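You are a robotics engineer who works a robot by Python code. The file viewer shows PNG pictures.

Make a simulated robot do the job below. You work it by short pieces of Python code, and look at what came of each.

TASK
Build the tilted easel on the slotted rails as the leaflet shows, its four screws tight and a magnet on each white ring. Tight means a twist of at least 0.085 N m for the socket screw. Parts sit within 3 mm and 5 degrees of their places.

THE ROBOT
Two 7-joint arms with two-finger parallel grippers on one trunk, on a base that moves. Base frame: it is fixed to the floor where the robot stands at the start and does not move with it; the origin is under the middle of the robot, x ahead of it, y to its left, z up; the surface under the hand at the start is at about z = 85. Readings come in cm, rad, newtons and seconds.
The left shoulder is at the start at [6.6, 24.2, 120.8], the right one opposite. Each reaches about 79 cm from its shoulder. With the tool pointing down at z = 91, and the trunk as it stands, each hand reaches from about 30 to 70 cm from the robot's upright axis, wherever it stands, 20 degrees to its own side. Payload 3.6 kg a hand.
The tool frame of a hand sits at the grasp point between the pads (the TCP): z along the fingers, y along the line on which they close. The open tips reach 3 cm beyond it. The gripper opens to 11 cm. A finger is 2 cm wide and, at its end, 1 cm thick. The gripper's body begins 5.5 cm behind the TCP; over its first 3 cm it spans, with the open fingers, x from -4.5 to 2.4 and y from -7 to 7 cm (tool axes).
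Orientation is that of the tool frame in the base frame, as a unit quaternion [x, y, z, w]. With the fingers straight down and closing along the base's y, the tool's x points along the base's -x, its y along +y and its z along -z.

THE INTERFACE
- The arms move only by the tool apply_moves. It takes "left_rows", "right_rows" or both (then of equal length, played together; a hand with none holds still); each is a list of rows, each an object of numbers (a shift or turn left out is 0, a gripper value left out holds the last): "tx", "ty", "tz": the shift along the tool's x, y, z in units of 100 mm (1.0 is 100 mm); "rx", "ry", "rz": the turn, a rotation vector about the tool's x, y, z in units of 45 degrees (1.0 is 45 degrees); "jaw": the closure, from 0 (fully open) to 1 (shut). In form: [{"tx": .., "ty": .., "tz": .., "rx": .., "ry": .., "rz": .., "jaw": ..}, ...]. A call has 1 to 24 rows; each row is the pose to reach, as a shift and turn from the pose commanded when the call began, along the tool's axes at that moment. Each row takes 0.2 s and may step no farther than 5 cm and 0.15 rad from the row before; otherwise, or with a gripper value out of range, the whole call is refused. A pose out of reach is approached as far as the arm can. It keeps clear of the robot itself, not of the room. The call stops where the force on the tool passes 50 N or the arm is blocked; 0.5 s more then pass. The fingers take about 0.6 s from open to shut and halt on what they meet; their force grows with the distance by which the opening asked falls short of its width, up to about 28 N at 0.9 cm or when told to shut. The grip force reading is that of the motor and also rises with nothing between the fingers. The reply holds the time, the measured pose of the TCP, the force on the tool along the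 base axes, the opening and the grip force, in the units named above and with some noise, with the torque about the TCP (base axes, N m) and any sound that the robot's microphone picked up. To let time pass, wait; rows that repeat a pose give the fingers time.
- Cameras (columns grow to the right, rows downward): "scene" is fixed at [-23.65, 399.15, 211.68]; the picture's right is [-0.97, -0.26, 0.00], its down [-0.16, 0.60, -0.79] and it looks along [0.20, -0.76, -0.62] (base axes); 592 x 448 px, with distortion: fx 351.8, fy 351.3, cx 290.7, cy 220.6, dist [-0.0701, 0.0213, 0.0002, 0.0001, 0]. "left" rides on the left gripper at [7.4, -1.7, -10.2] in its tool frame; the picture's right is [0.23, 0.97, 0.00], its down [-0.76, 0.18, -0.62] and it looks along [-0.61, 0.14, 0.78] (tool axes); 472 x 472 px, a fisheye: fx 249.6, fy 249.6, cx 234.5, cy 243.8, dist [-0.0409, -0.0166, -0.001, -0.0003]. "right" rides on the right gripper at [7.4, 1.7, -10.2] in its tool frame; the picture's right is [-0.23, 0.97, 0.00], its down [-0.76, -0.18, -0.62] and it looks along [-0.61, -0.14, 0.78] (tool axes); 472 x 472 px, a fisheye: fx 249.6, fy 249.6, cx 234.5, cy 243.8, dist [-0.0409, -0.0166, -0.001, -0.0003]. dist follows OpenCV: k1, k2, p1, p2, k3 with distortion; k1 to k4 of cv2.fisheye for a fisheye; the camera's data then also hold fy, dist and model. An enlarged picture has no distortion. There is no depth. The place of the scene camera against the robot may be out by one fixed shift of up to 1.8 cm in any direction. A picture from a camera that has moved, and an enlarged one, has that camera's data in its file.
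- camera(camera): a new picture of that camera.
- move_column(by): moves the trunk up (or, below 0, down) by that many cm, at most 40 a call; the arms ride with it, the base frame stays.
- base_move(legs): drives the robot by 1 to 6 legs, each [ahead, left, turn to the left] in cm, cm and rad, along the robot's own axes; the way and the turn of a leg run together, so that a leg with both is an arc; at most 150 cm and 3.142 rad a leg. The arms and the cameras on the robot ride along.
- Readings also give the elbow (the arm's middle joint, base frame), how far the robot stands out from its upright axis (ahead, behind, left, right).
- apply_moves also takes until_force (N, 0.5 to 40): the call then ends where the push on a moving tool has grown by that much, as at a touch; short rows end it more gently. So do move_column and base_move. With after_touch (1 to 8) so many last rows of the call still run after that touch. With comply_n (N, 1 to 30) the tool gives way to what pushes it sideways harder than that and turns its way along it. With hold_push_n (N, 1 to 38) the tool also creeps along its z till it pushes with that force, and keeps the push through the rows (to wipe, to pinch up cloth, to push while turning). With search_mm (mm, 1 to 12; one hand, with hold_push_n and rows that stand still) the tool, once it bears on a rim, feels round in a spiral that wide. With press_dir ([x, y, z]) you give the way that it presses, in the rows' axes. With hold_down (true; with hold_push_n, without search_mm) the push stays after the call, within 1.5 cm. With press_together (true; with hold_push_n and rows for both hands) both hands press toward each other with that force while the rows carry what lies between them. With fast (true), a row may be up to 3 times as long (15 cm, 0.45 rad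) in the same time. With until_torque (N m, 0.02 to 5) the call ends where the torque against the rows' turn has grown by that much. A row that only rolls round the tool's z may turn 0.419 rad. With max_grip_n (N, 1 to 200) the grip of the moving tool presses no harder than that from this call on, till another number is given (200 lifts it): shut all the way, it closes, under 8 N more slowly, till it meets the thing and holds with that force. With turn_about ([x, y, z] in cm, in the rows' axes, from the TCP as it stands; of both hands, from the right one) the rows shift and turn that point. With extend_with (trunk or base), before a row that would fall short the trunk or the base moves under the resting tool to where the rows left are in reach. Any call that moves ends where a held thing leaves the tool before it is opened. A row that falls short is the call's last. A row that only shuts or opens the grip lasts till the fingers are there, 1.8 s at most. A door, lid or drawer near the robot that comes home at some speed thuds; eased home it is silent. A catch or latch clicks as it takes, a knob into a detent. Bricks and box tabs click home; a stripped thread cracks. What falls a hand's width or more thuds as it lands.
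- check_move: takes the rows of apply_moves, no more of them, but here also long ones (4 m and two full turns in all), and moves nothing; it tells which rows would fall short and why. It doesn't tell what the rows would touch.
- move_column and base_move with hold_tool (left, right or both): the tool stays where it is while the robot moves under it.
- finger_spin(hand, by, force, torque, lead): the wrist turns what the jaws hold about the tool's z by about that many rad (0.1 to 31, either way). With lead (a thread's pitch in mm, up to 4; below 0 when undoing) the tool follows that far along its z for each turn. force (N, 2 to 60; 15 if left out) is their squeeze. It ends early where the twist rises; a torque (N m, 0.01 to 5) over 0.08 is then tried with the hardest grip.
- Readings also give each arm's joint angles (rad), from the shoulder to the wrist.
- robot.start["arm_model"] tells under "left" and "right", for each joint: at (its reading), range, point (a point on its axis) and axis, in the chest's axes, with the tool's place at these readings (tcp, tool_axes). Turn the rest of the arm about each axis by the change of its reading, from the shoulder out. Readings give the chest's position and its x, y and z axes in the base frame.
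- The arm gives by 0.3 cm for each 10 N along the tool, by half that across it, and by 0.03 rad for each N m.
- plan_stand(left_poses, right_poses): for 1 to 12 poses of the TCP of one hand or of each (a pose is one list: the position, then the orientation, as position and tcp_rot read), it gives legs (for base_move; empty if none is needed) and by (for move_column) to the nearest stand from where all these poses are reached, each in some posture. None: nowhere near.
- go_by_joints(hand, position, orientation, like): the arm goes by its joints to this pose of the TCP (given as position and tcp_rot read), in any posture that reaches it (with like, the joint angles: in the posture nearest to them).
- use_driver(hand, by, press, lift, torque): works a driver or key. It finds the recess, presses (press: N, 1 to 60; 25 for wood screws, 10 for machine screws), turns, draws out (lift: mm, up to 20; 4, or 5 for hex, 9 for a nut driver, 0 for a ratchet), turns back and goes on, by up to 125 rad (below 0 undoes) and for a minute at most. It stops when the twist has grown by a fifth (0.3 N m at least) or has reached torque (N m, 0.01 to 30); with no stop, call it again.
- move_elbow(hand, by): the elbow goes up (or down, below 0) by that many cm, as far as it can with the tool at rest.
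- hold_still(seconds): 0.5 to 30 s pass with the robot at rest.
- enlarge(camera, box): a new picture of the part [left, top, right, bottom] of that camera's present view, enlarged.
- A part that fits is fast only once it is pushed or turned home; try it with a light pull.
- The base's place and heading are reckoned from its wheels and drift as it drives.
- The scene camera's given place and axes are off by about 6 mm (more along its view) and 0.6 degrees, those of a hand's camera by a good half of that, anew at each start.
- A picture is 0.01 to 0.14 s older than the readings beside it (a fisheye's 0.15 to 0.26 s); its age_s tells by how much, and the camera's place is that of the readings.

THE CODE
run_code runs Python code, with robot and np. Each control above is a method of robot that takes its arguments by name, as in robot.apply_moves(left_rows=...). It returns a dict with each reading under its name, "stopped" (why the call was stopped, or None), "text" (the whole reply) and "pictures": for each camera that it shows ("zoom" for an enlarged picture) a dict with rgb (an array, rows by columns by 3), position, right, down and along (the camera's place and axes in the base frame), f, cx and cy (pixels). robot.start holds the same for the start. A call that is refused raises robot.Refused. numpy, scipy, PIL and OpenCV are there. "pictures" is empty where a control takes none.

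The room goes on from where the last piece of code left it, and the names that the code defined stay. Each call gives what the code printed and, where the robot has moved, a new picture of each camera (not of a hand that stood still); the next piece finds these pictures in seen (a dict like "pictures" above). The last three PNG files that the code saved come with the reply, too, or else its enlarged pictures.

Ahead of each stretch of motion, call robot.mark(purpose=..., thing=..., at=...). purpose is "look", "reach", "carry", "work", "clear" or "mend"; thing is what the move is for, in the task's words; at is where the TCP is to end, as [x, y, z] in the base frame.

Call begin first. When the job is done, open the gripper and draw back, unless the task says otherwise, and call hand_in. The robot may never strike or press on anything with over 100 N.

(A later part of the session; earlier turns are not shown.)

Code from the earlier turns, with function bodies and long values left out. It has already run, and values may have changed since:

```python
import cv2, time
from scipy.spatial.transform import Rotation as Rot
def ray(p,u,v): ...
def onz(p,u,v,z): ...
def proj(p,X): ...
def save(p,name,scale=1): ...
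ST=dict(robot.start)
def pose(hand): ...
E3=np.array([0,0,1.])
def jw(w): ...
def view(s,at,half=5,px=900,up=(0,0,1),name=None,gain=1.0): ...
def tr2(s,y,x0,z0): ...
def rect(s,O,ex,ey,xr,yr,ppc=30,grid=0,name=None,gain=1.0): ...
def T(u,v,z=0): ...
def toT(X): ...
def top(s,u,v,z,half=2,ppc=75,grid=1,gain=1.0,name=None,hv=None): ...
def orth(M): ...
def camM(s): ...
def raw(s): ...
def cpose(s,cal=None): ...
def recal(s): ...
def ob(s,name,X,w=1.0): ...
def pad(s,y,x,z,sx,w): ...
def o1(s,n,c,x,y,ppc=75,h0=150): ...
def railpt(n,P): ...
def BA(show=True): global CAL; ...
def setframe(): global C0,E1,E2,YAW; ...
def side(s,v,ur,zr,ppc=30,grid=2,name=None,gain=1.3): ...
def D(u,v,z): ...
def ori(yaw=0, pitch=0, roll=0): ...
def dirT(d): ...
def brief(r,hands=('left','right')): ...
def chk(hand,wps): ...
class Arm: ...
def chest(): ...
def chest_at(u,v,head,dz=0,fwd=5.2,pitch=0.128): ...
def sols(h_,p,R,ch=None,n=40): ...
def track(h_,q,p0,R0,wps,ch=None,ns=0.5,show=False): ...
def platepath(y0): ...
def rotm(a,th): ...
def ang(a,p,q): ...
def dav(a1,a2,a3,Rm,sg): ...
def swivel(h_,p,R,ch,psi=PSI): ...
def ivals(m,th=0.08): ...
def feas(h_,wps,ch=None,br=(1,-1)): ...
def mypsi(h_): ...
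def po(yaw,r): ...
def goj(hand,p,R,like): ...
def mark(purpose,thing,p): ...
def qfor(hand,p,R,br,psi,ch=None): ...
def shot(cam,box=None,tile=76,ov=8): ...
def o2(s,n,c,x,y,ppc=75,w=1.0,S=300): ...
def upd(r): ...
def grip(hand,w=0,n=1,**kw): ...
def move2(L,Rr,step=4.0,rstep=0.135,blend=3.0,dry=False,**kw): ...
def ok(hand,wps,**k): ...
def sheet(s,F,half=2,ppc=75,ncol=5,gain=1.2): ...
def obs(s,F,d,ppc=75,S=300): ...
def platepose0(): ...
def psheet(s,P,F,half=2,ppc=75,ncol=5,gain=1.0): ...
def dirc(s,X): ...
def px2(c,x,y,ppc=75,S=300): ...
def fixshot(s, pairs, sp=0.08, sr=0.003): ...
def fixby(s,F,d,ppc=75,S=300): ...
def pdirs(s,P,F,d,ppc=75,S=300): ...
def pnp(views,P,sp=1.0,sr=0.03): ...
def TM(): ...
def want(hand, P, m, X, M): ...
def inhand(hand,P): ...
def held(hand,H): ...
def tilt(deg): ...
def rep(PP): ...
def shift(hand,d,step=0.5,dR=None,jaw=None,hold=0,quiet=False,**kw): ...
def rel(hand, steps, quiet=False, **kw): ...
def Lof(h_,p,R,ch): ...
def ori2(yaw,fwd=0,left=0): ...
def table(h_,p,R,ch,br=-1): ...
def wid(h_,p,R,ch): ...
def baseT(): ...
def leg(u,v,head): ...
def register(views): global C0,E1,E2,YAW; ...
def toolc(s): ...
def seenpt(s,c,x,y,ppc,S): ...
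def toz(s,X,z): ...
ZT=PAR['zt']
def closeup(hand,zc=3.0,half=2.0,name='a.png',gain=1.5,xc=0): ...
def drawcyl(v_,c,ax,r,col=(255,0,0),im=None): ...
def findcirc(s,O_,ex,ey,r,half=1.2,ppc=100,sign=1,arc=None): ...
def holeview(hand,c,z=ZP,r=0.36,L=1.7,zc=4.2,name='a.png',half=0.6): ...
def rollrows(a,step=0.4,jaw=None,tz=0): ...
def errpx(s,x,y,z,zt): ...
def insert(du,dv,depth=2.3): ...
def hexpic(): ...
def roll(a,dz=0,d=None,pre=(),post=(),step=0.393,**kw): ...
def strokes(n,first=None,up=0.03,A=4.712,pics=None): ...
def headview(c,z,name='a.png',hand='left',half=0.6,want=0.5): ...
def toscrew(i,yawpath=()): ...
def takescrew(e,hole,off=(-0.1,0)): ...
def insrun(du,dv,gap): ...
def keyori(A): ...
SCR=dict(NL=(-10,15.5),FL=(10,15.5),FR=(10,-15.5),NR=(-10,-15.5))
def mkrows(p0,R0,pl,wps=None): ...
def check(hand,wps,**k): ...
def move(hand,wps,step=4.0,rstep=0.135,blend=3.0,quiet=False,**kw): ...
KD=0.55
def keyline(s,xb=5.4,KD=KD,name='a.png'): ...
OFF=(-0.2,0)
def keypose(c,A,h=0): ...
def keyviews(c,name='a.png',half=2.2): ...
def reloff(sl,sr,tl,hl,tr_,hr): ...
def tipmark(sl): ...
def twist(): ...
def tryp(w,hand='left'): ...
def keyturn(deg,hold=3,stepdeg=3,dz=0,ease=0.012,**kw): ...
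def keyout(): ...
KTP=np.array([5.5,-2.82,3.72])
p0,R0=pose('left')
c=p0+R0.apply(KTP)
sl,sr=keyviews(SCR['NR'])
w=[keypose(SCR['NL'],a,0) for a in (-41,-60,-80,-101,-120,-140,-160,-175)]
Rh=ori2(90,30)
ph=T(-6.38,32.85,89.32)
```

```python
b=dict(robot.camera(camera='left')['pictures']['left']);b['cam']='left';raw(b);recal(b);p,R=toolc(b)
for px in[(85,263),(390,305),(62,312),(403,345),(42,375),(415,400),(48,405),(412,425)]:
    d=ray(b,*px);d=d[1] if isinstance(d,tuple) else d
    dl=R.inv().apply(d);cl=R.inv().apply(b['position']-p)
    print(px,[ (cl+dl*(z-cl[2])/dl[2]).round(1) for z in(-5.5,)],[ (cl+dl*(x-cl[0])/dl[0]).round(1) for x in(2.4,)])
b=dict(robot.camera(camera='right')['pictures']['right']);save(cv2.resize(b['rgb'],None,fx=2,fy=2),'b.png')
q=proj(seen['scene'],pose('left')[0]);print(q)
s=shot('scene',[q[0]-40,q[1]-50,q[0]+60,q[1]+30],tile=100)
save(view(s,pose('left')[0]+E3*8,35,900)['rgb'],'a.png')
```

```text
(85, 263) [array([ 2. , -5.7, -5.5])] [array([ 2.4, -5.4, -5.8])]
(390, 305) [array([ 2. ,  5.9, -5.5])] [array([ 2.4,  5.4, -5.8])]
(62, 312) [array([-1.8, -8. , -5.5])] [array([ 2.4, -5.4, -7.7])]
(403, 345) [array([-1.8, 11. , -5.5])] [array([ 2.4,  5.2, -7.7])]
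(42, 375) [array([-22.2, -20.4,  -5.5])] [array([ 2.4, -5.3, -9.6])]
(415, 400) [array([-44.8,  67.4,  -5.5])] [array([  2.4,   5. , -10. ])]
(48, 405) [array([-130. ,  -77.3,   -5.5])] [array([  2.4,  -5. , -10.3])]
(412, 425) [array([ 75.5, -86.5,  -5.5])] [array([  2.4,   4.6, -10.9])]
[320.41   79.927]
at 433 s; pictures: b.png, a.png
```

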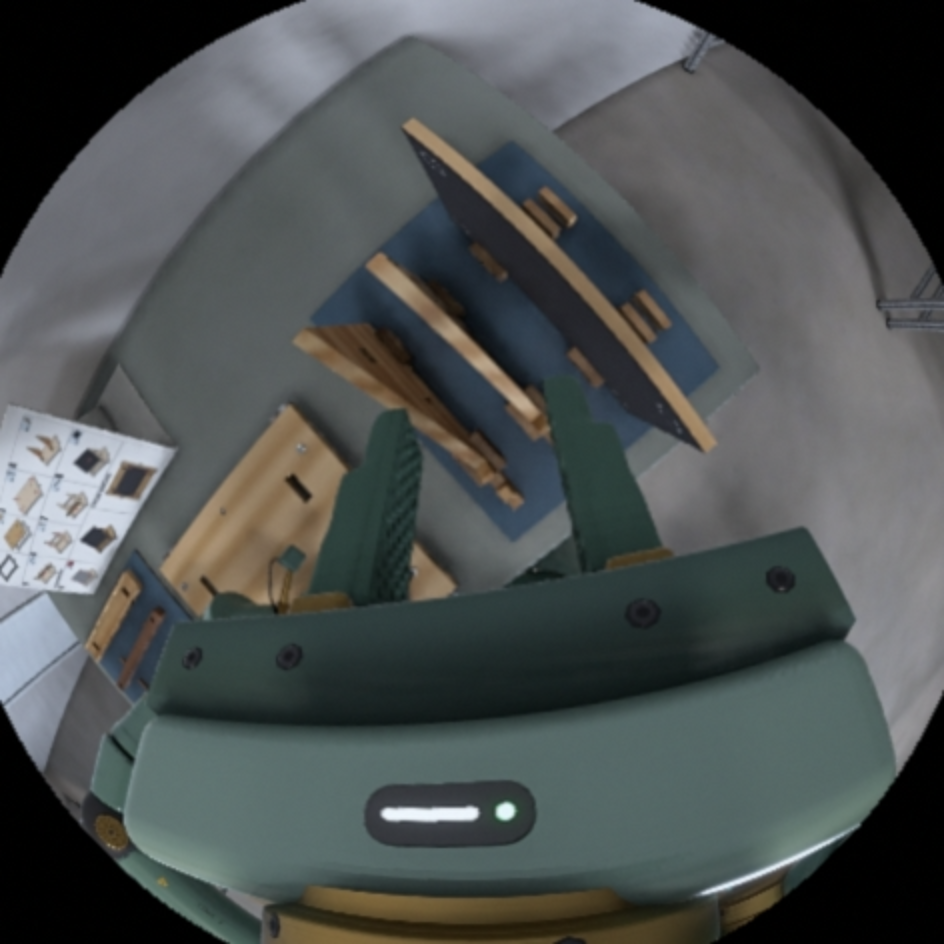

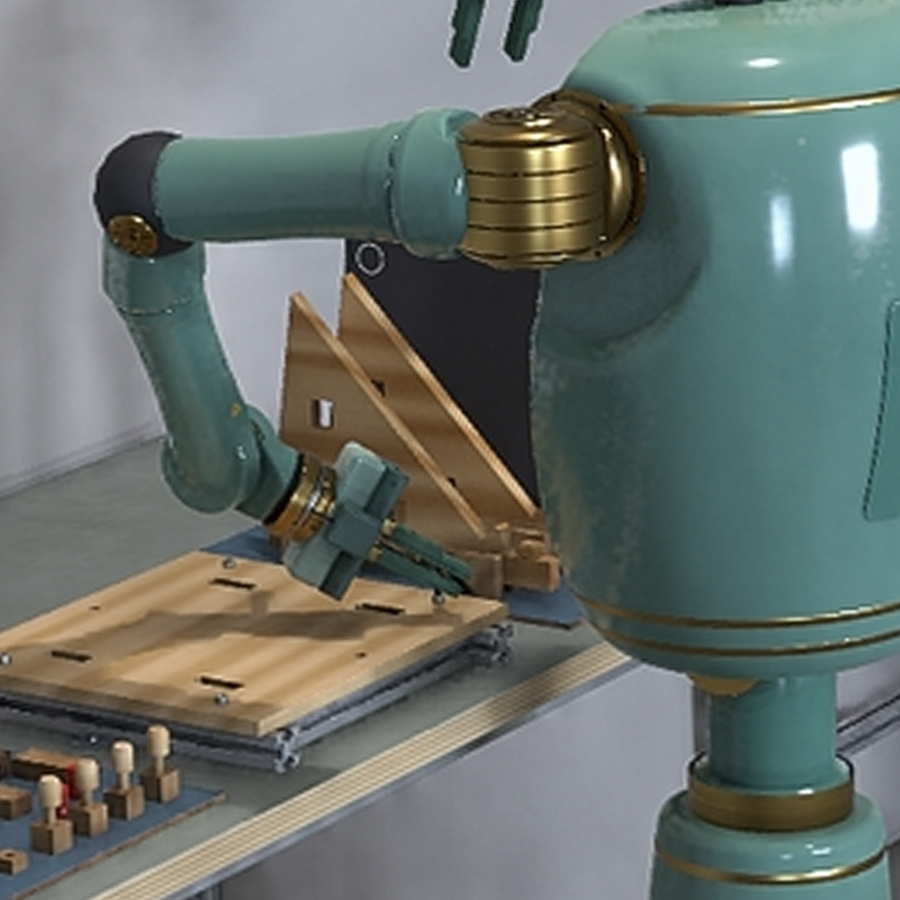

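```python
w=[keypose(SCR['NL'],a,0) for a in (-161,-180,-200,-220,-236,-250)];feas('left',w)
print(np.degrees((keyori(-236).inv()*Rh).magnitude()),np.degrees((keyori(-236).inv()*Rh).as_rotvec()))
for dz in(0,-10,-20):
    ch=chest();ch=(ch[0]+E3*dz,ch[1]);print(dz)
    feas('left',[(ph,Rh),(ph+E3*5,Rh)],ch)
w=[keypose(SCR['NR'],-135,1.3),keypose((-10,0),-150,2.2),keypose(SCR['NL'],-161,1.2),keypose(SCR['NL'],-161,0),keypose(SCR['NL'],-200,0),keypose(SCR['NL'],-236,0)]
tryp(w)
```

```text
[-10.  21.  94.] L51  +1:[(80, 135)][-1.7  2.1 -1.6]  -1:[]
[-8. 21. 94.] L53  +1:[(90, 135)][-1.8  2.2 -1.9]  -1:[]
[-7. 20. 94.] L53  +1:[(100, 135)][-2.1  2.4 -2.1]  -1:[]
[-5. 18. 94.] L52  +1:[(105, 135)][-2.3  2.4 -2.3]  -1:[(110, 135)][ 2.7 -2.4  2.6]
[-5. 17. 94.] L50  +1:[(110, 135)][-2.5  2.5 -2.4]  -1:[(105, 135)][ 2.6 -2.4  2.6]
[-4. 16. 94.] L49  +1:[(-20, -20), (115, 130)][-2.5  2.4 -2.4]  -1:[(-20, -20), (105, 130)][ 2.4 -2.5  2.6]
102.73215474427244 [ 82.109  15.98  -59.638]
0
[-6. 33. 89.] L37  +1:[(-40, -40)][2.6 1.9 2.8]  -1:[(-40, 110)][ 1.  -1.6  1.7]
[-6. 33. 94.] L34  +1:[(-45, -30), (70, 100)][-2.7  1.  -1.2]  -1:[(-45, 100)][ 1.  -2.   1.7]
-10
[-6. 33. 89.] L32  +1:[(-60, -25), (0, 0), (65, 90)][-2.7  1.1 -1.3]  -1:[(-60, 90)][ 1.1 -2.4  1.7]
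[-6. 33. 94.] L29  +1:[(-60, -50), (10, 10), (60, 85), (160, 195)][-2.7  1.5 -1.6]  -1:[(-60, -50), (-5, 85), (155, 195)][ 1.5 -2.6  2.2]
-20
[-6. 33. 89.] L28  +1:[(15, 15), (55, 80), (170, 195)][-2.7  1.8 -1.7]  -1:[(15, 80), (170, 195)][ 1.8 -2.6  2.6]
[-6. 33. 94.] L28  +1:[(50, 75), (180, 195)][-2.7  2.  -1.8]  -1:[(30, 75), (180, 195)][ 2.1 -2.6  2.9]
19 every row is in reach
at 433 s; pictures: scene
```

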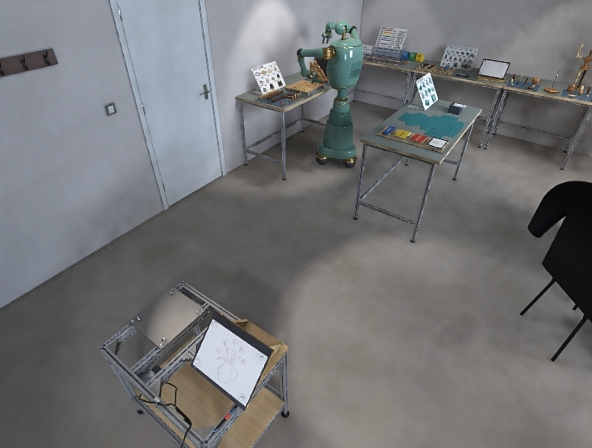

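```python
mark('carry','hex key',w[2][0])
keyout()
move('left',[keypose((-10,0),-150,2.3),keypose(SCR['NL'],-161,1.2)])
def keyleft(c,name='a.png',half=2.2):
    X=T(c[0]+OFF[0],c[1]+OFF[1],90.3)
    b=dict(robot.camera(camera='left')['pictures']['left']);b['cam']='left';raw(b);recal(b);q=proj(b,X);w=max(38,half/np.linalg.norm(X-b['position'])*300)
    s=shot('left',[q[0]-w,q[1]-w,q[0]+w,q[1]+w],tile=int(2*w)+1);s['tcp']=toolc(s);s['v']=view(s,X,half,880,gain=1.3);save(s['v']['rgb'],name);return s
sl=keyleft(SCR['NL']);print(tipmark(sl),toT(sl['tcp'][0]+sl['tcp'][1].apply(KTP)))
```

```text
None [0.3, 0.7, -0.8] 0.42
left T [-10.14   21.317  95.21 ] z [-0.819 -0.281 -0.5  ] y [-0.473 -0.163  0.866] F [-0.2  0.5  0.3] M [0.02 0.03 0.  ] w 0.41 g 27.7
   elbow [-13.3  34.8 124.6] q [1.403, 0.937, -2.169, 1.33, -1.412, 1.95, -1.625]
t 436.8 stopped: None chest [21.75, 7.1, 131.35] base [20.04, 8.15, -0.515]
  | left joints allow a turn about the tool's z of: [1.396, -4.712]
[434.473 356.348] [-9.919 15.517 90.973]
at 437 s; pictures: scene, left, a.png
```

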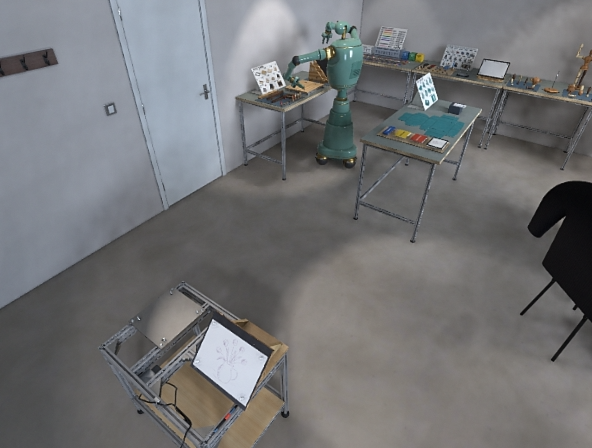

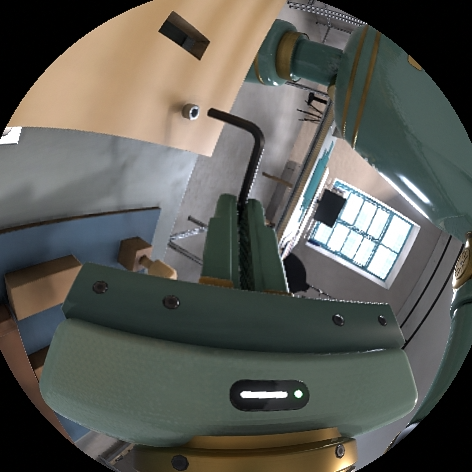

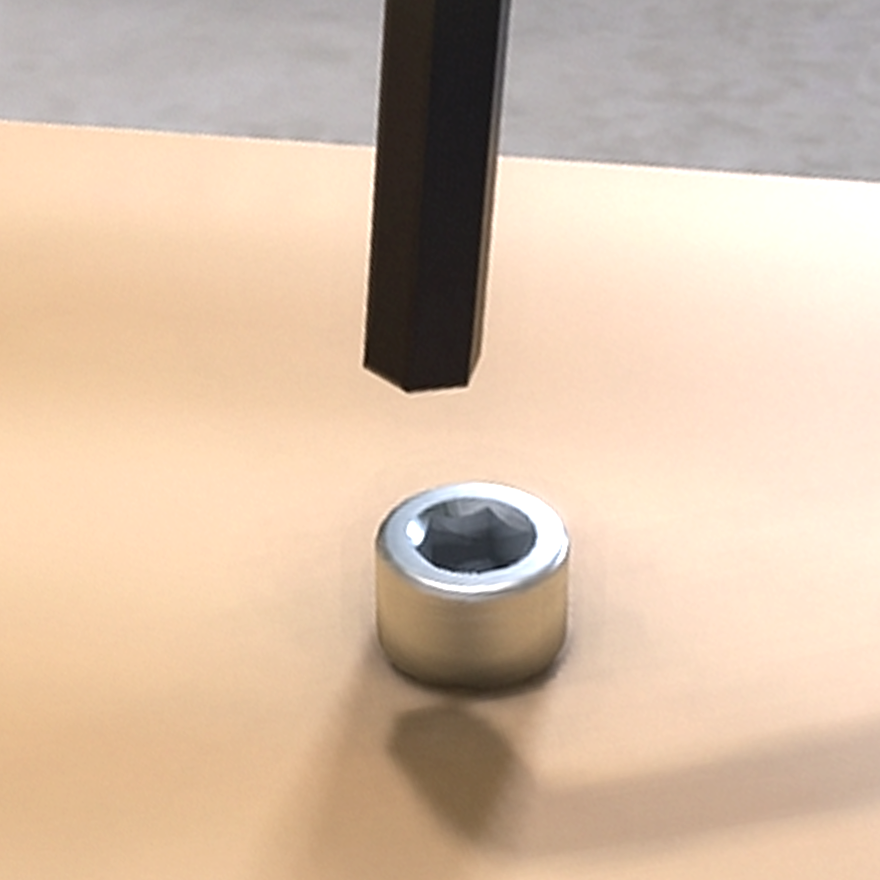

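```python
s=shot('left',[170,80,320,260],tile=90);s['tcp']=toolc(s);p,R=s['tcp']
s['v']=view(s,p+R.apply([2.5,-0.5,2.2]),5,1200,gain=1.8);keyline(s);print(KD,ZT)
```

```text
0.55 2.836194152121522
at 437 s; pictures: a.png
```

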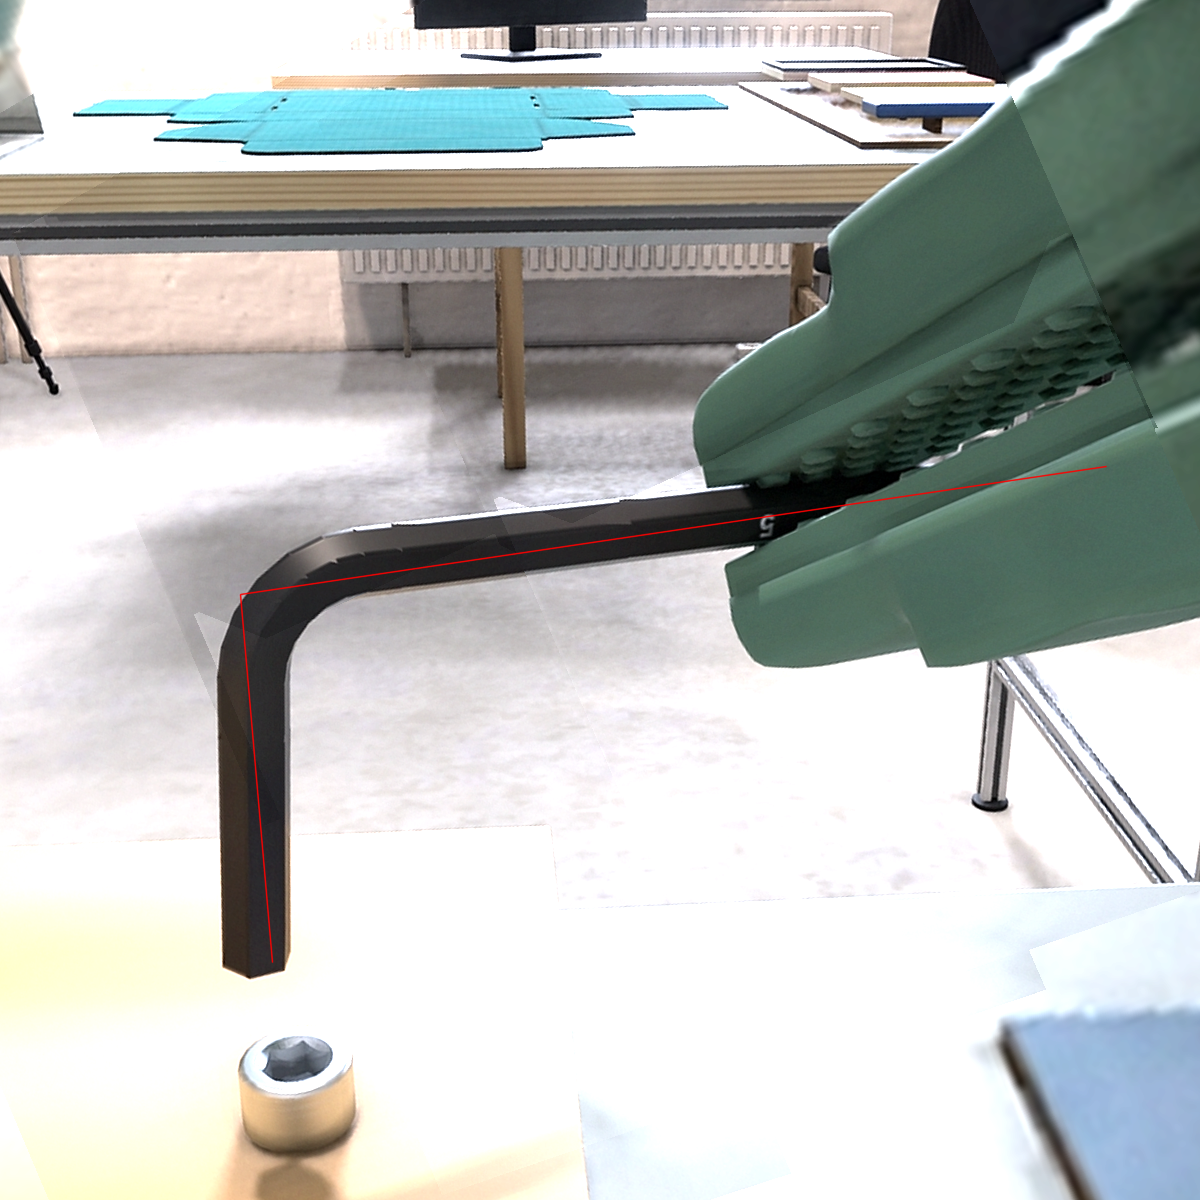

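```python
p,R=sl['tcp'];cp=sl['v']['position'];d=ray(sl['v'],421,361);d=d[1] if isinstance(d,tuple) else d
dl=R.inv().apply(d);cl=R.inv().apply(cp-p)
for z in(3.1,3.2,3.3,3.4):
    k=cl+dl*(z-cl[2])/dl[2];tip=p+R.apply(k);a=onz(sl['v'],474,535,89.85);print(k,toT(tip),toT(a),dirT(a-tip),'dist',np.linalg.norm(tip-cp),np.linalg.norm(a-cp),np.linalg.norm(T(-10.2,15.5,90.3)-cp))
print(dirT(sl['v']['right']),dirT(sl['v']['along']))
```

```text
[ 5.661 -2.801  3.1  ] [-9.368 15.538 91.299] [-10.035  15.7    89.85 ] [-0.667  0.162 -1.449] dist 13.812041461559588 15.156362947088304 15.054071963365036
[ 5.646 -2.807  3.2  ] [-9.452 15.525 91.244] [-10.035  15.7    89.85 ] [-0.583  0.175 -1.394] dist 13.913332876661658 15.156362947088304 15.054071963365036
[ 5.631 -2.812  3.3  ] [-9.536 15.512 91.189] [-10.035  15.7    89.85 ] [-0.499  0.188 -1.339] dist 14.014624291763734 15.156362947088304 15.054071963365036
[ 5.616 -2.818  3.4  ] [-9.62  15.498 91.135] [-10.035  15.7    89.85 ] [-0.415  0.202 -1.285] dist 14.115915706865813 15.156362947088304 15.054071963365036
[-0.147  0.989 -0.   ] [-0.818 -0.122 -0.562]
at 437 s; pictures: none, as the robot has not moved
```

```python
KTP=np.array([5.64,-2.81,3.27])
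p0,R0=pose('left');c=p0+R0.apply(KTP);rv=D(0.989,0.147,0)*np.radians(4);dp=c+Rot.from_rotvec(rv).apply(p0-c)-p0
mark('work','near-left socket screw',p0+dp+D(-0.55,0.18,-1.65))
r=rel('left',[(dp*0.6+D(-0.33,0.11,-0.4),rv*0.6)]+[(dp+D(-0.55,0.18,z),rv) for z in(-0.85,-1.1,-1.3,-1.45,-1.58,-1.7)],until_force=3.5)
sl=keyleft(SCR['NL']);print(tipmark(sl),toT(sl['tcp'][0]+sl['tcp'][1].apply(KTP)))
```

```text
left T [-10.439  21.289  94.35 ] z [-0.823 -0.251 -0.509] y [-0.464 -0.219  0.858] F [-0.2  0.3 -0.2] M [ 0.01 -0.02 -0.01] w 0.41 g 27.3
   elbow [-13.1  34.8 124.5] q [1.389, 0.92, -2.175, 1.33, -1.426, 1.925, -1.555]
t 438.6 stopped: stopped in row 7 (left hand): the force on the tool changed by as much as was asked; the commanded pose now lies on the row's line, as far along as the tool got chest [21.74, 7.12, 131.35] base [20.04, 8.15, -0.515]
  | left joints allow a turn about the tool's z of: [1.396, -4.538]
  | stopped in row 7 (left hand): the force on the tool changed by as much as was asked; the commanded pose now lies on the row's line, as far along as the tool got
[468.869 535.415] [-10.067  15.666  89.829]
at 439 s; pictures: scene, left, a.png
```

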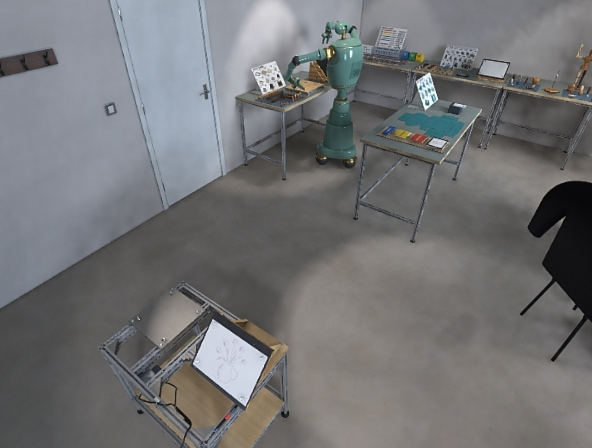

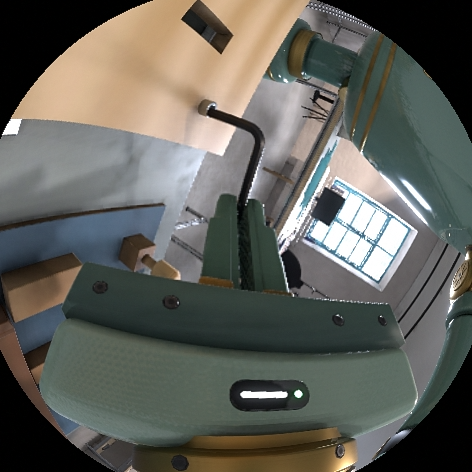

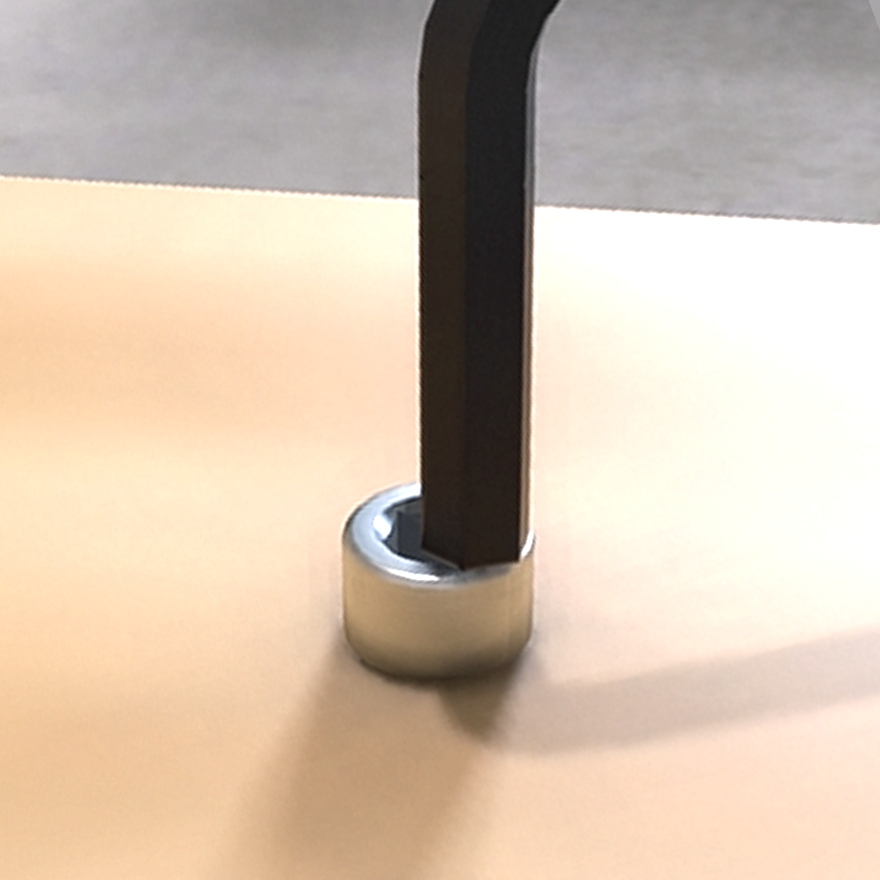

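```python
a,b=-0.12,-0.19
r=rel('left',[(D(a/2,b/2,0.08),),(D(a,b,0.06),),(D(a,b,-0.06),),(D(a,b,-0.2),),(D(a,b,-0.36),)],until_force=4.5)
sl=keyleft(SCR['NL']);print(tipmark(sl),toT(sl['tcp'][0]+sl['tcp'][1].apply(KTP)))
```

```text
left T [-10.702  20.965  94.29 ] z [-0.823 -0.254 -0.508] y [-0.464 -0.215  0.859] F [0.3 1.1 1.1] M [-0.01  0.02  0.01] w 0.41 g 28.6
   elbow [-13.4  34.6 124.8] q [1.384, 0.92, -2.169, 1.337, -1.422, 1.916, -1.548]
t 440.3 stopped: stopped in row 5 (left hand): the force on the tool changed by as much as was asked; the commanded pose now lies on the row's line, as far along as the tool got chest [21.73, 7.13, 131.35] base [20.04, 8.15, -0.515]
  | left joints allow a turn about the tool's z of: [1.396, -4.538]
  | stopped in row 5 (left hand): the force on the tool changed by as much as was asked; the commanded pose now lies on the row's line, as far along as the tool got
[409.157 523.066] [-10.173  15.348  89.811]
at 440 s; pictures: scene, a.png
```

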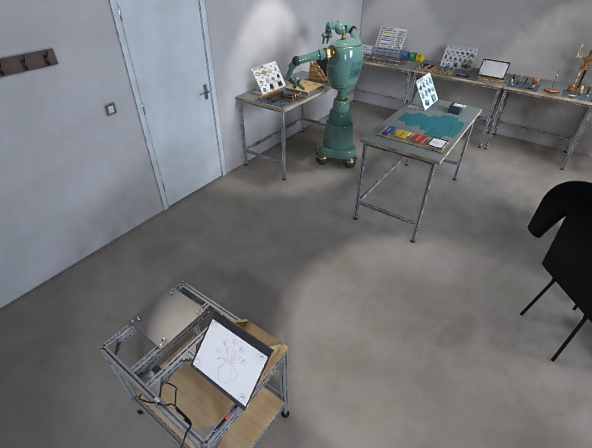

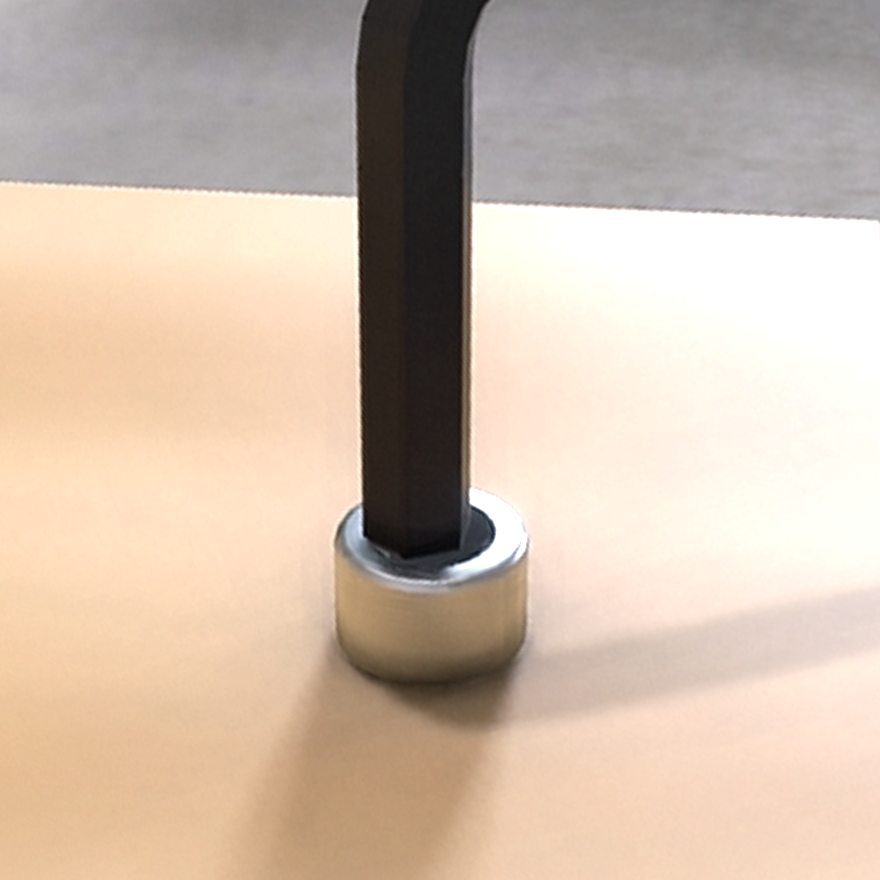

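```python
a,b=0.02,0.07
r=rel('left',[(D(a,b,0.02),),(D(a,b,-0.08),),(D(a,b,-0.2),),(D(a,b,-0.33),)],until_force=5)
sl=keyleft(SCR['NL']);print(tipmark(sl),toT(sl['tcp'][0]+sl['tcp'][1].apply(KTP)))
```

```text
left T [-10.726  20.945  93.83 ] z [-0.825 -0.254 -0.504] y [-0.459 -0.218  0.861] F [-0.3 -3.3 -0.6] M [-0.15 -0.06 -0.02] w 0.41 g 28.0
   elbow [-13.1  34.2 124.5] q [1.374, 0.913, -2.171, 1.318, -1.419, 1.923, -1.562]
t 441.4 stopped: None chest [21.74, 7.06, 131.35] base [20.04, 8.14, -0.515]
  | left joints allow a turn about the tool's z of: [1.396, -4.538]
[415.469 572.866] [-10.173  15.379  89.521]
at 441 s; pictures: scene, a.png
```

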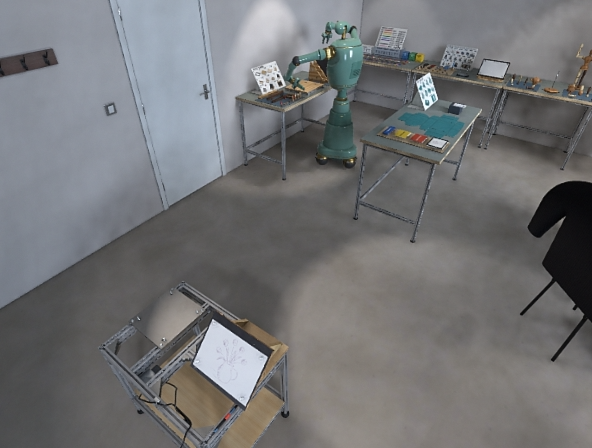

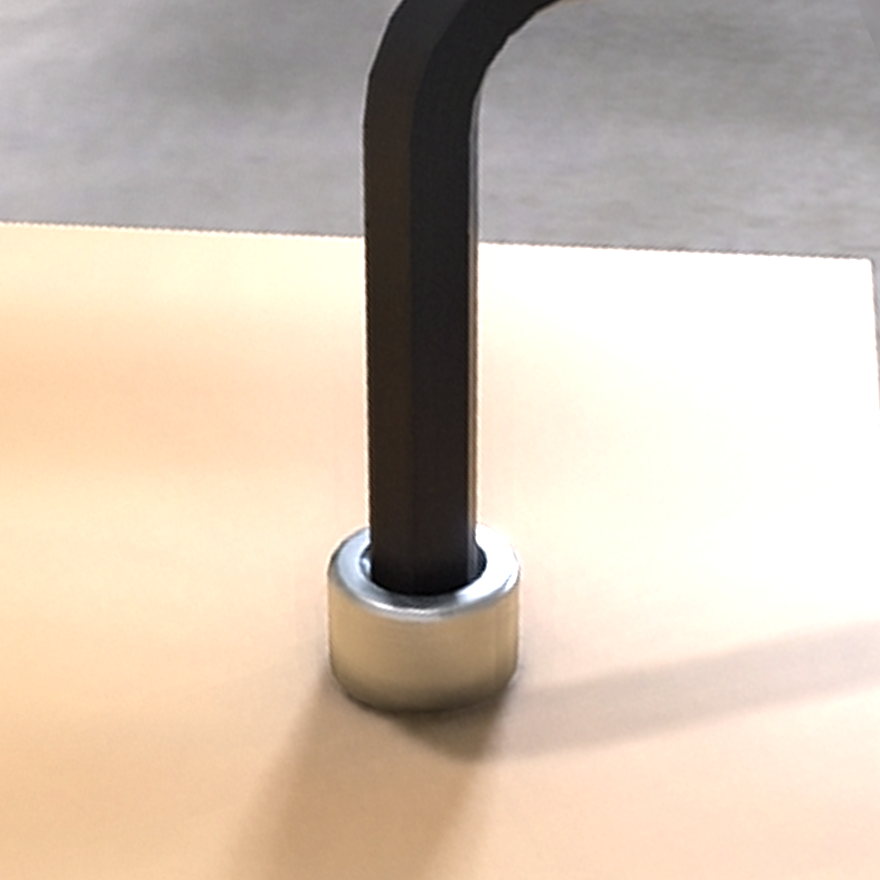

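```python
r=rel('left',[(D(0,-0.04,-0.08),),(D(0,-0.04,-0.17),)],until_force=5)
sl=keyleft(SCR['NL'],'b.png');print(tipmark(sl))
KTP=np.array([5.66,-2.81,3.27]);ST.pop('left_mean force',None)
if abs(ST['left_wrist_force'][2])<6:
    keyturn(50,hold=4,stepdeg=3.5,until_torque=0.3)
    sl=keyleft(SCR['NL']);print(tipmark(sl))
```

```text
left T [-10.728  20.923  93.79 ] z [-0.826 -0.252 -0.504] y [-0.459 -0.219  0.861] F [-0.6  1.1  2.2] M [-0.06  0.03 -0.04] w 0.41 g 28.3
   elbow [-13.1  34.2 124.5] q [1.374, 0.908, -2.171, 1.316, -1.421, 1.925, -1.56]
t 442.6 stopped: stopped in row 2 (left hand): the force on the tool changed by as much as was asked; the commanded pose now lies on the row's line, as far along as the tool got chest [21.72, 7.13, 131.36] base [20.04, 8.15, -0.515]
  | left joints allow a turn about the tool's z of: [1.396, -4.538]
  | stopped in row 2 (left hand): the force on the tool changed by as much as was asked; the commanded pose now lies on the row's line, as far along as the tool got
[425.63 581.39]
A 146.8 twist 0.105 Mz 0.02 [-1.2  1.   0.2] w 0.41 q [-1.951, 2.189, -2.042] None []
[430.089 575.525]
at 446 s; pictures: scene, left, b.png, a.png
```

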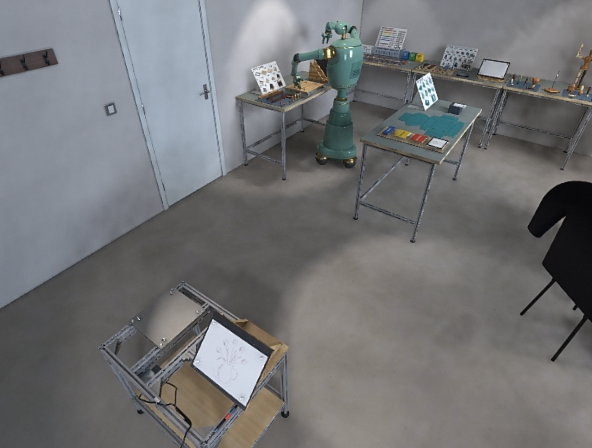

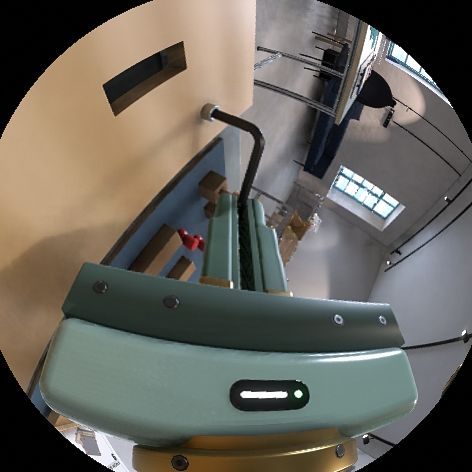

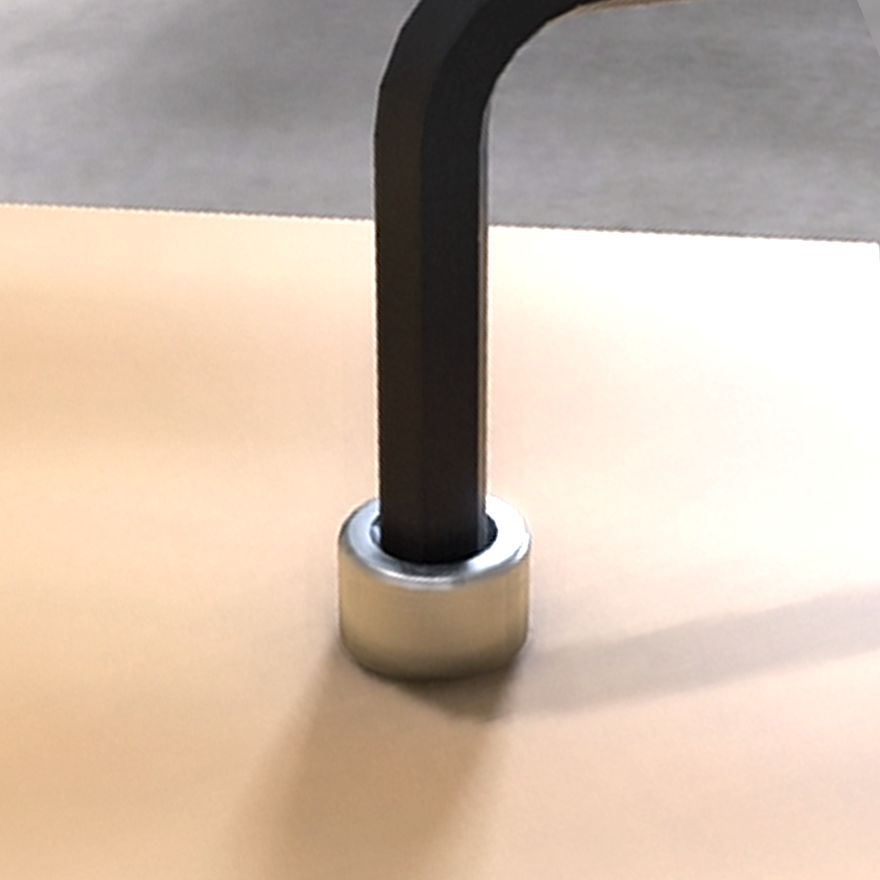

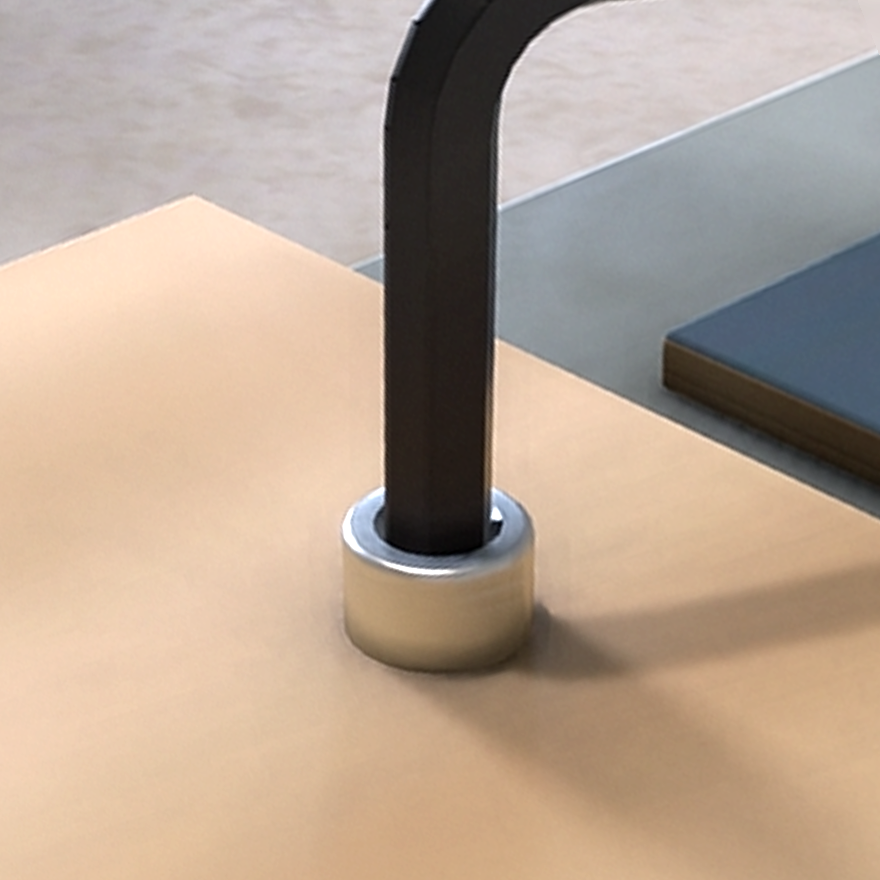

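```python
keyturn(12,hold=5,stepdeg=3,ease=0.0)
print(ST['left_torque'],ST['left_mean force'])
```

```text
A 134.6 twist 0.084 Mz 0.01 [-1.5  0.6  0.9] w 0.41 q [-2.112, 2.234, -2.119] None []
[0.02, 0.03, 0.01] [-1.2, 1.12, 0.88]
at 448 s; pictures: scene, left
```

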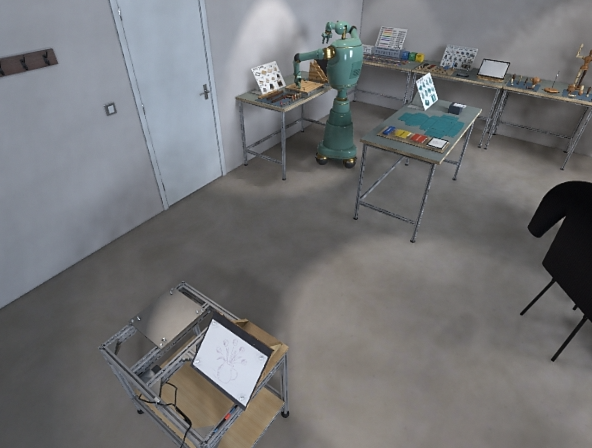

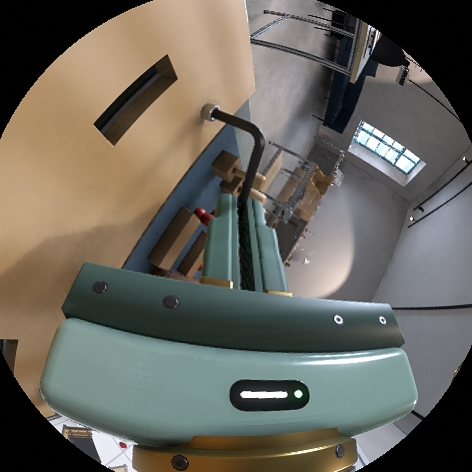

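```python
def tw(n=5):
    o=[]
    for i in range(n):
        upd(robot.hold_still(seconds=0.5));o.append(twist()[0])
    print('twist %.3f +- %.3f'%(np.mean(o),np.std(o)/np.sqrt(max(1,n-1))),np.round(o,3),dirT(np.array(ST['left_mean force'])));return np.mean(o)
tw(5)
p0,R0=pose('left');c=p0+R0.apply(KTP);w=[]
for d in (8,15,22,30,40,50):
    rv=-E3*np.radians(d);w.append((c+Rot.from_rotvec(rv).apply(p0-c),Rot.from_rotvec(rv)*R0))
feas('left',w,br=(1,));tryp(w)
```

```text
twist 0.054 +- 0.011 [0.059 0.043 0.048 0.092 0.028] [-1.067  0.558  0.26 ]
[-5. 18. 94.] L50  +1:[(110, 135)][-2.5  2.4 -2.3]
[-5. 17. 94.] L50  +1:[(110, 135)][-2.4  2.3 -2.2]
[-5. 16. 94.] L49  +1:[(-20, -20), (110, 130)][-2.5  2.3 -2.3]
[-5. 16. 94.] L48  +1:[(-20, -15), (115, 130)][-2.5  2.3 -2.3]
[-5. 15. 94.] L46  +1:[(-20, -10), (120, 130)][0.8 2.6 2.2]
[-5. 14. 94.] L44  +1:[(-20, 0), (120, 130)][0.9 2.6 2.2]
8 every row is in reach
at 451 s; pictures: scene
```

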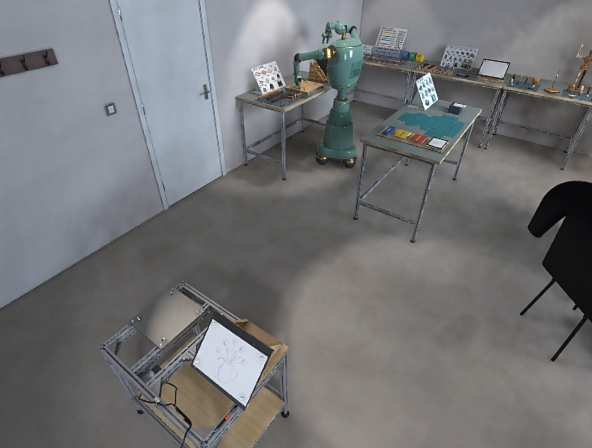

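```python
for i in range(4):
    t_=keyturn(9,hold=3,stepdeg=3,ease=0.0)
    if t_>0.16: break
tw(3)
sl=keyleft(SCR['NL']);print(tipmark(sl))
```

```text
A 125.7 twist 0.122 Mz 0.03 [-0.2  1.7  2.3] w 0.41 q [-2.164, 2.21, -2.131] None []
A 116.7 twist 0.145 Mz -0.04 [-0.1  3.4  2.2] w 0.41 q [-2.217, 2.182, -2.14] None []
A 107.3 twist 0.140 Mz 0.04 [-2.2  1.6 -1.8] w 0.42 q [-2.272, 2.152, -2.135] None []
A 98.6 twist 0.129 Mz -0.02 [-1.6  2.8 -2.1] w 0.42 q [-2.332, 2.121, -2.122] None []
twist 0.109 +- 0.008 [0.124 0.108 0.095] [-0.367  2.663 -1.76 ]
[420.835 584.169]
at 458 s; pictures: scene, left, a.png
```

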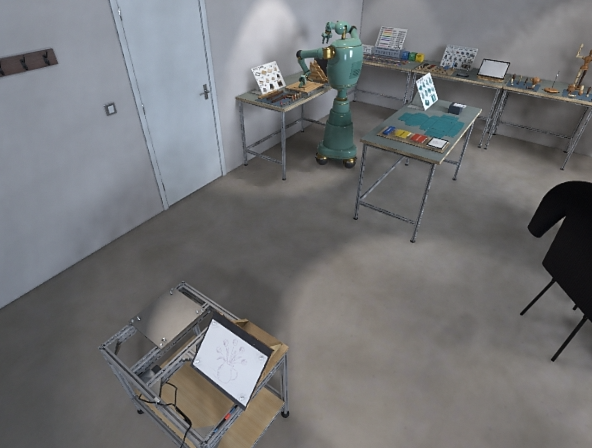

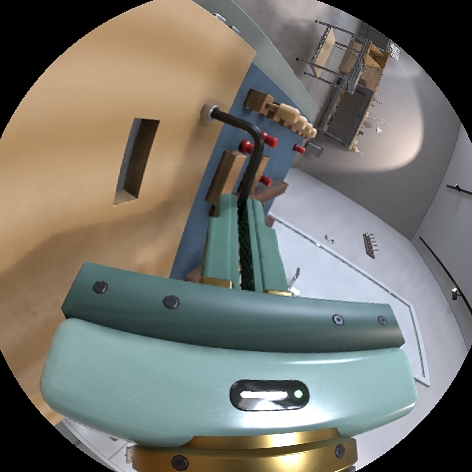

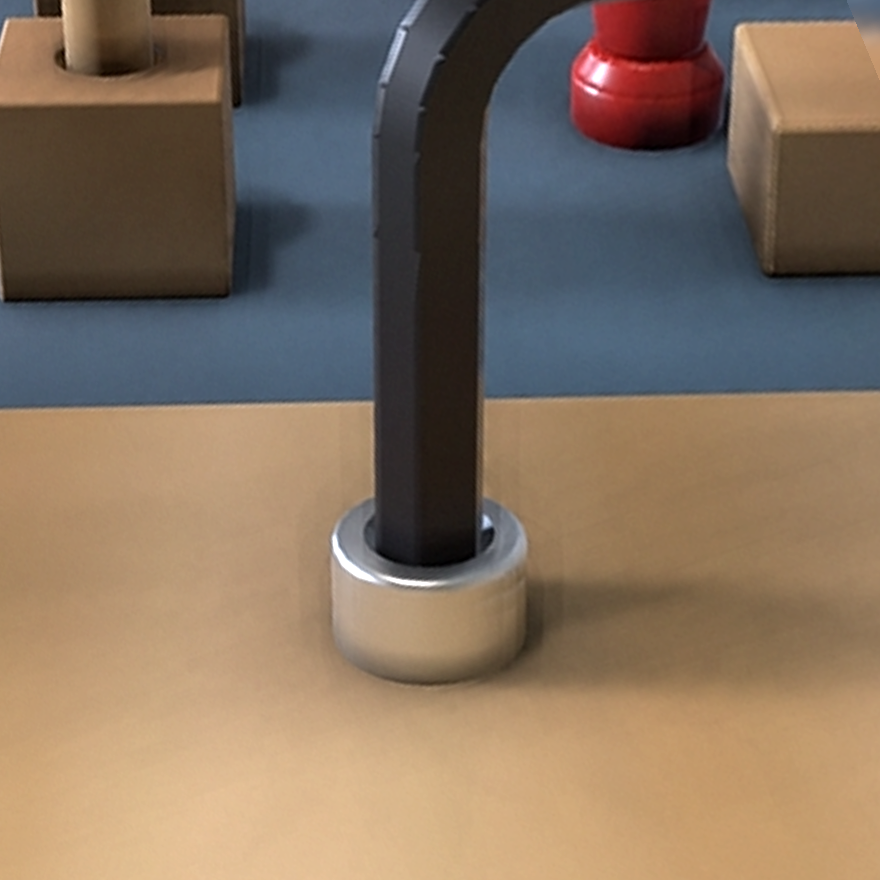

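```python
p0,R0=pose('left');z=dirT(R0.apply([0,0,1]));A0=np.degrees(np.arctan2(z[1],z[0]));RK=Rot.from_rotvec(-E3*np.radians(A0))*R0
print(np.degrees((keyori(0).inv()*RK).as_rotvec()))
def kp(c,A,h=0,off=(0,0)): R=Rot.from_rotvec(E3*np.radians(A))*RK;return T(c[0]+off[0],c[1]+off[1],89.85+h)-R.apply(KTP),R
for nm,As in(('FL',(65,5,-30,-55,-75,-95,-110)),('FR',(35,0,-25,-45,-65,-85,-105,-120))):
    print(nm);feas('left',[kp(SCR[nm],a) for a in As])
w=[kp(SCR['NL'],-255,1.5),kp((-8,14),-200,2.5),kp((-4,14),-150,2.5),kp((3,14),-100,2.5),kp(SCR['FL'],-55,1.2),kp(SCR['FL'],-55,0),kp(SCR['FL'],-95,0)]
tryp(w)
```

```text
[ 0.69   0.03  -5.041]
FL
[14. 12. 94.] L54  +1:[(-20, 70), (130, 135)][1.7 2.1 2.6]  -1:[(-20, 135)][ 1.3 -2.1  1.6]
[ 9. 10. 94.] L41  +1:[(-20, 75), (115, 125)][2.5 1.2 2.5]  -1:[(-20, 125)][-0.1 -1.1 -0.5]
[ 6. 11. 94.] L40  +1:[(0, 55), (110, 125)][ 2.3  0.7 -2.7]  -1:[(-25, 125)][ 1.  -1.  -1.8]
[ 5. 13. 94.] L44  +1:[(-5, 130)][-2.   1.   0.4]  -1:[(-40, 95), (110, 130)][ 1.7 -1.3 -2.2]
[ 5. 15. 94.] L49  +1:[(-25, -25), (5, 135)][-1.7  1.3 -0.1]  -1:[(-25, 90), (125, 135)][ 1.9 -2.  -2.3]
[ 5. 17. 94.] L54  +1:[(20, 140)][-1.7  1.8 -0.6]  -1:[(0, 85), (130, 140)][ 2.2 -2.2 -2.4]
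[ 5. 18. 94.] L58  +1:[(30, 145)][-1.9  2.1 -1.1]  -1:[(15, 70), (140, 145)][ 2.4 -2.4 -2.5]
FR
[ 12. -21.  94.] L63
[  9. -21.  94.] L53  +1:[(5, 70)][2.3 1.5 2.7]  -1:[(5, 130)][ 0.4 -1.6  0.7]
[  7. -20.  94.] L48  +1:[(-15, 75)][2.5 1.  2.1]  -1:[(-15, 130)][ 0.2 -1.2  0.3]
[  5. -19.  94.] L46  +1:[(110, 130)][ 2.7  0.9 -2.7]  -1:[(-15, 130)][ 0.1 -0.8 -0. ]
[  5. -17.  94.] L47  +1:[(0, 80), (105, 130)][-2.5  0.6  1.3]  -1:[(-20, 130)][ 0.6 -0.3 -0.8]
[  5. -15.  94.] L50  +1:[(-5, 135)][-1.1  0.4  0.4]  -1:[(-20, 95), (115, 135)][ 1.7 -1.  -2.2]
[  5. -13.  94.] L54  +1:[(0, 135)][-1.   1.  -0.3]  -1:[(-30, 90), (125, 135)][ 1.9 -1.7 -2.4]
[  6. -12.  94.] L59  +1:[(-50, -30), (10, 140)][-1.4  1.6 -0.7]  -1:[(-50, 80)][ 1.9 -2.1 -2.6]
24 left hand would fall short: row 18, 19, 20, 21, 22, 23, 24 (row 18: joint 3, 5 at its end (1 is at the shoulder); short by 0.9 cm and 2.269 rad; another posture of the arm reaches the last pose; with extend_with the robot looks for a place from which the rows  ('AT', array([ 1.851, 14.521, 96.123]), array([ 0.227, -0.829, -0.51 ]))
at 458 s; pictures: scene
```

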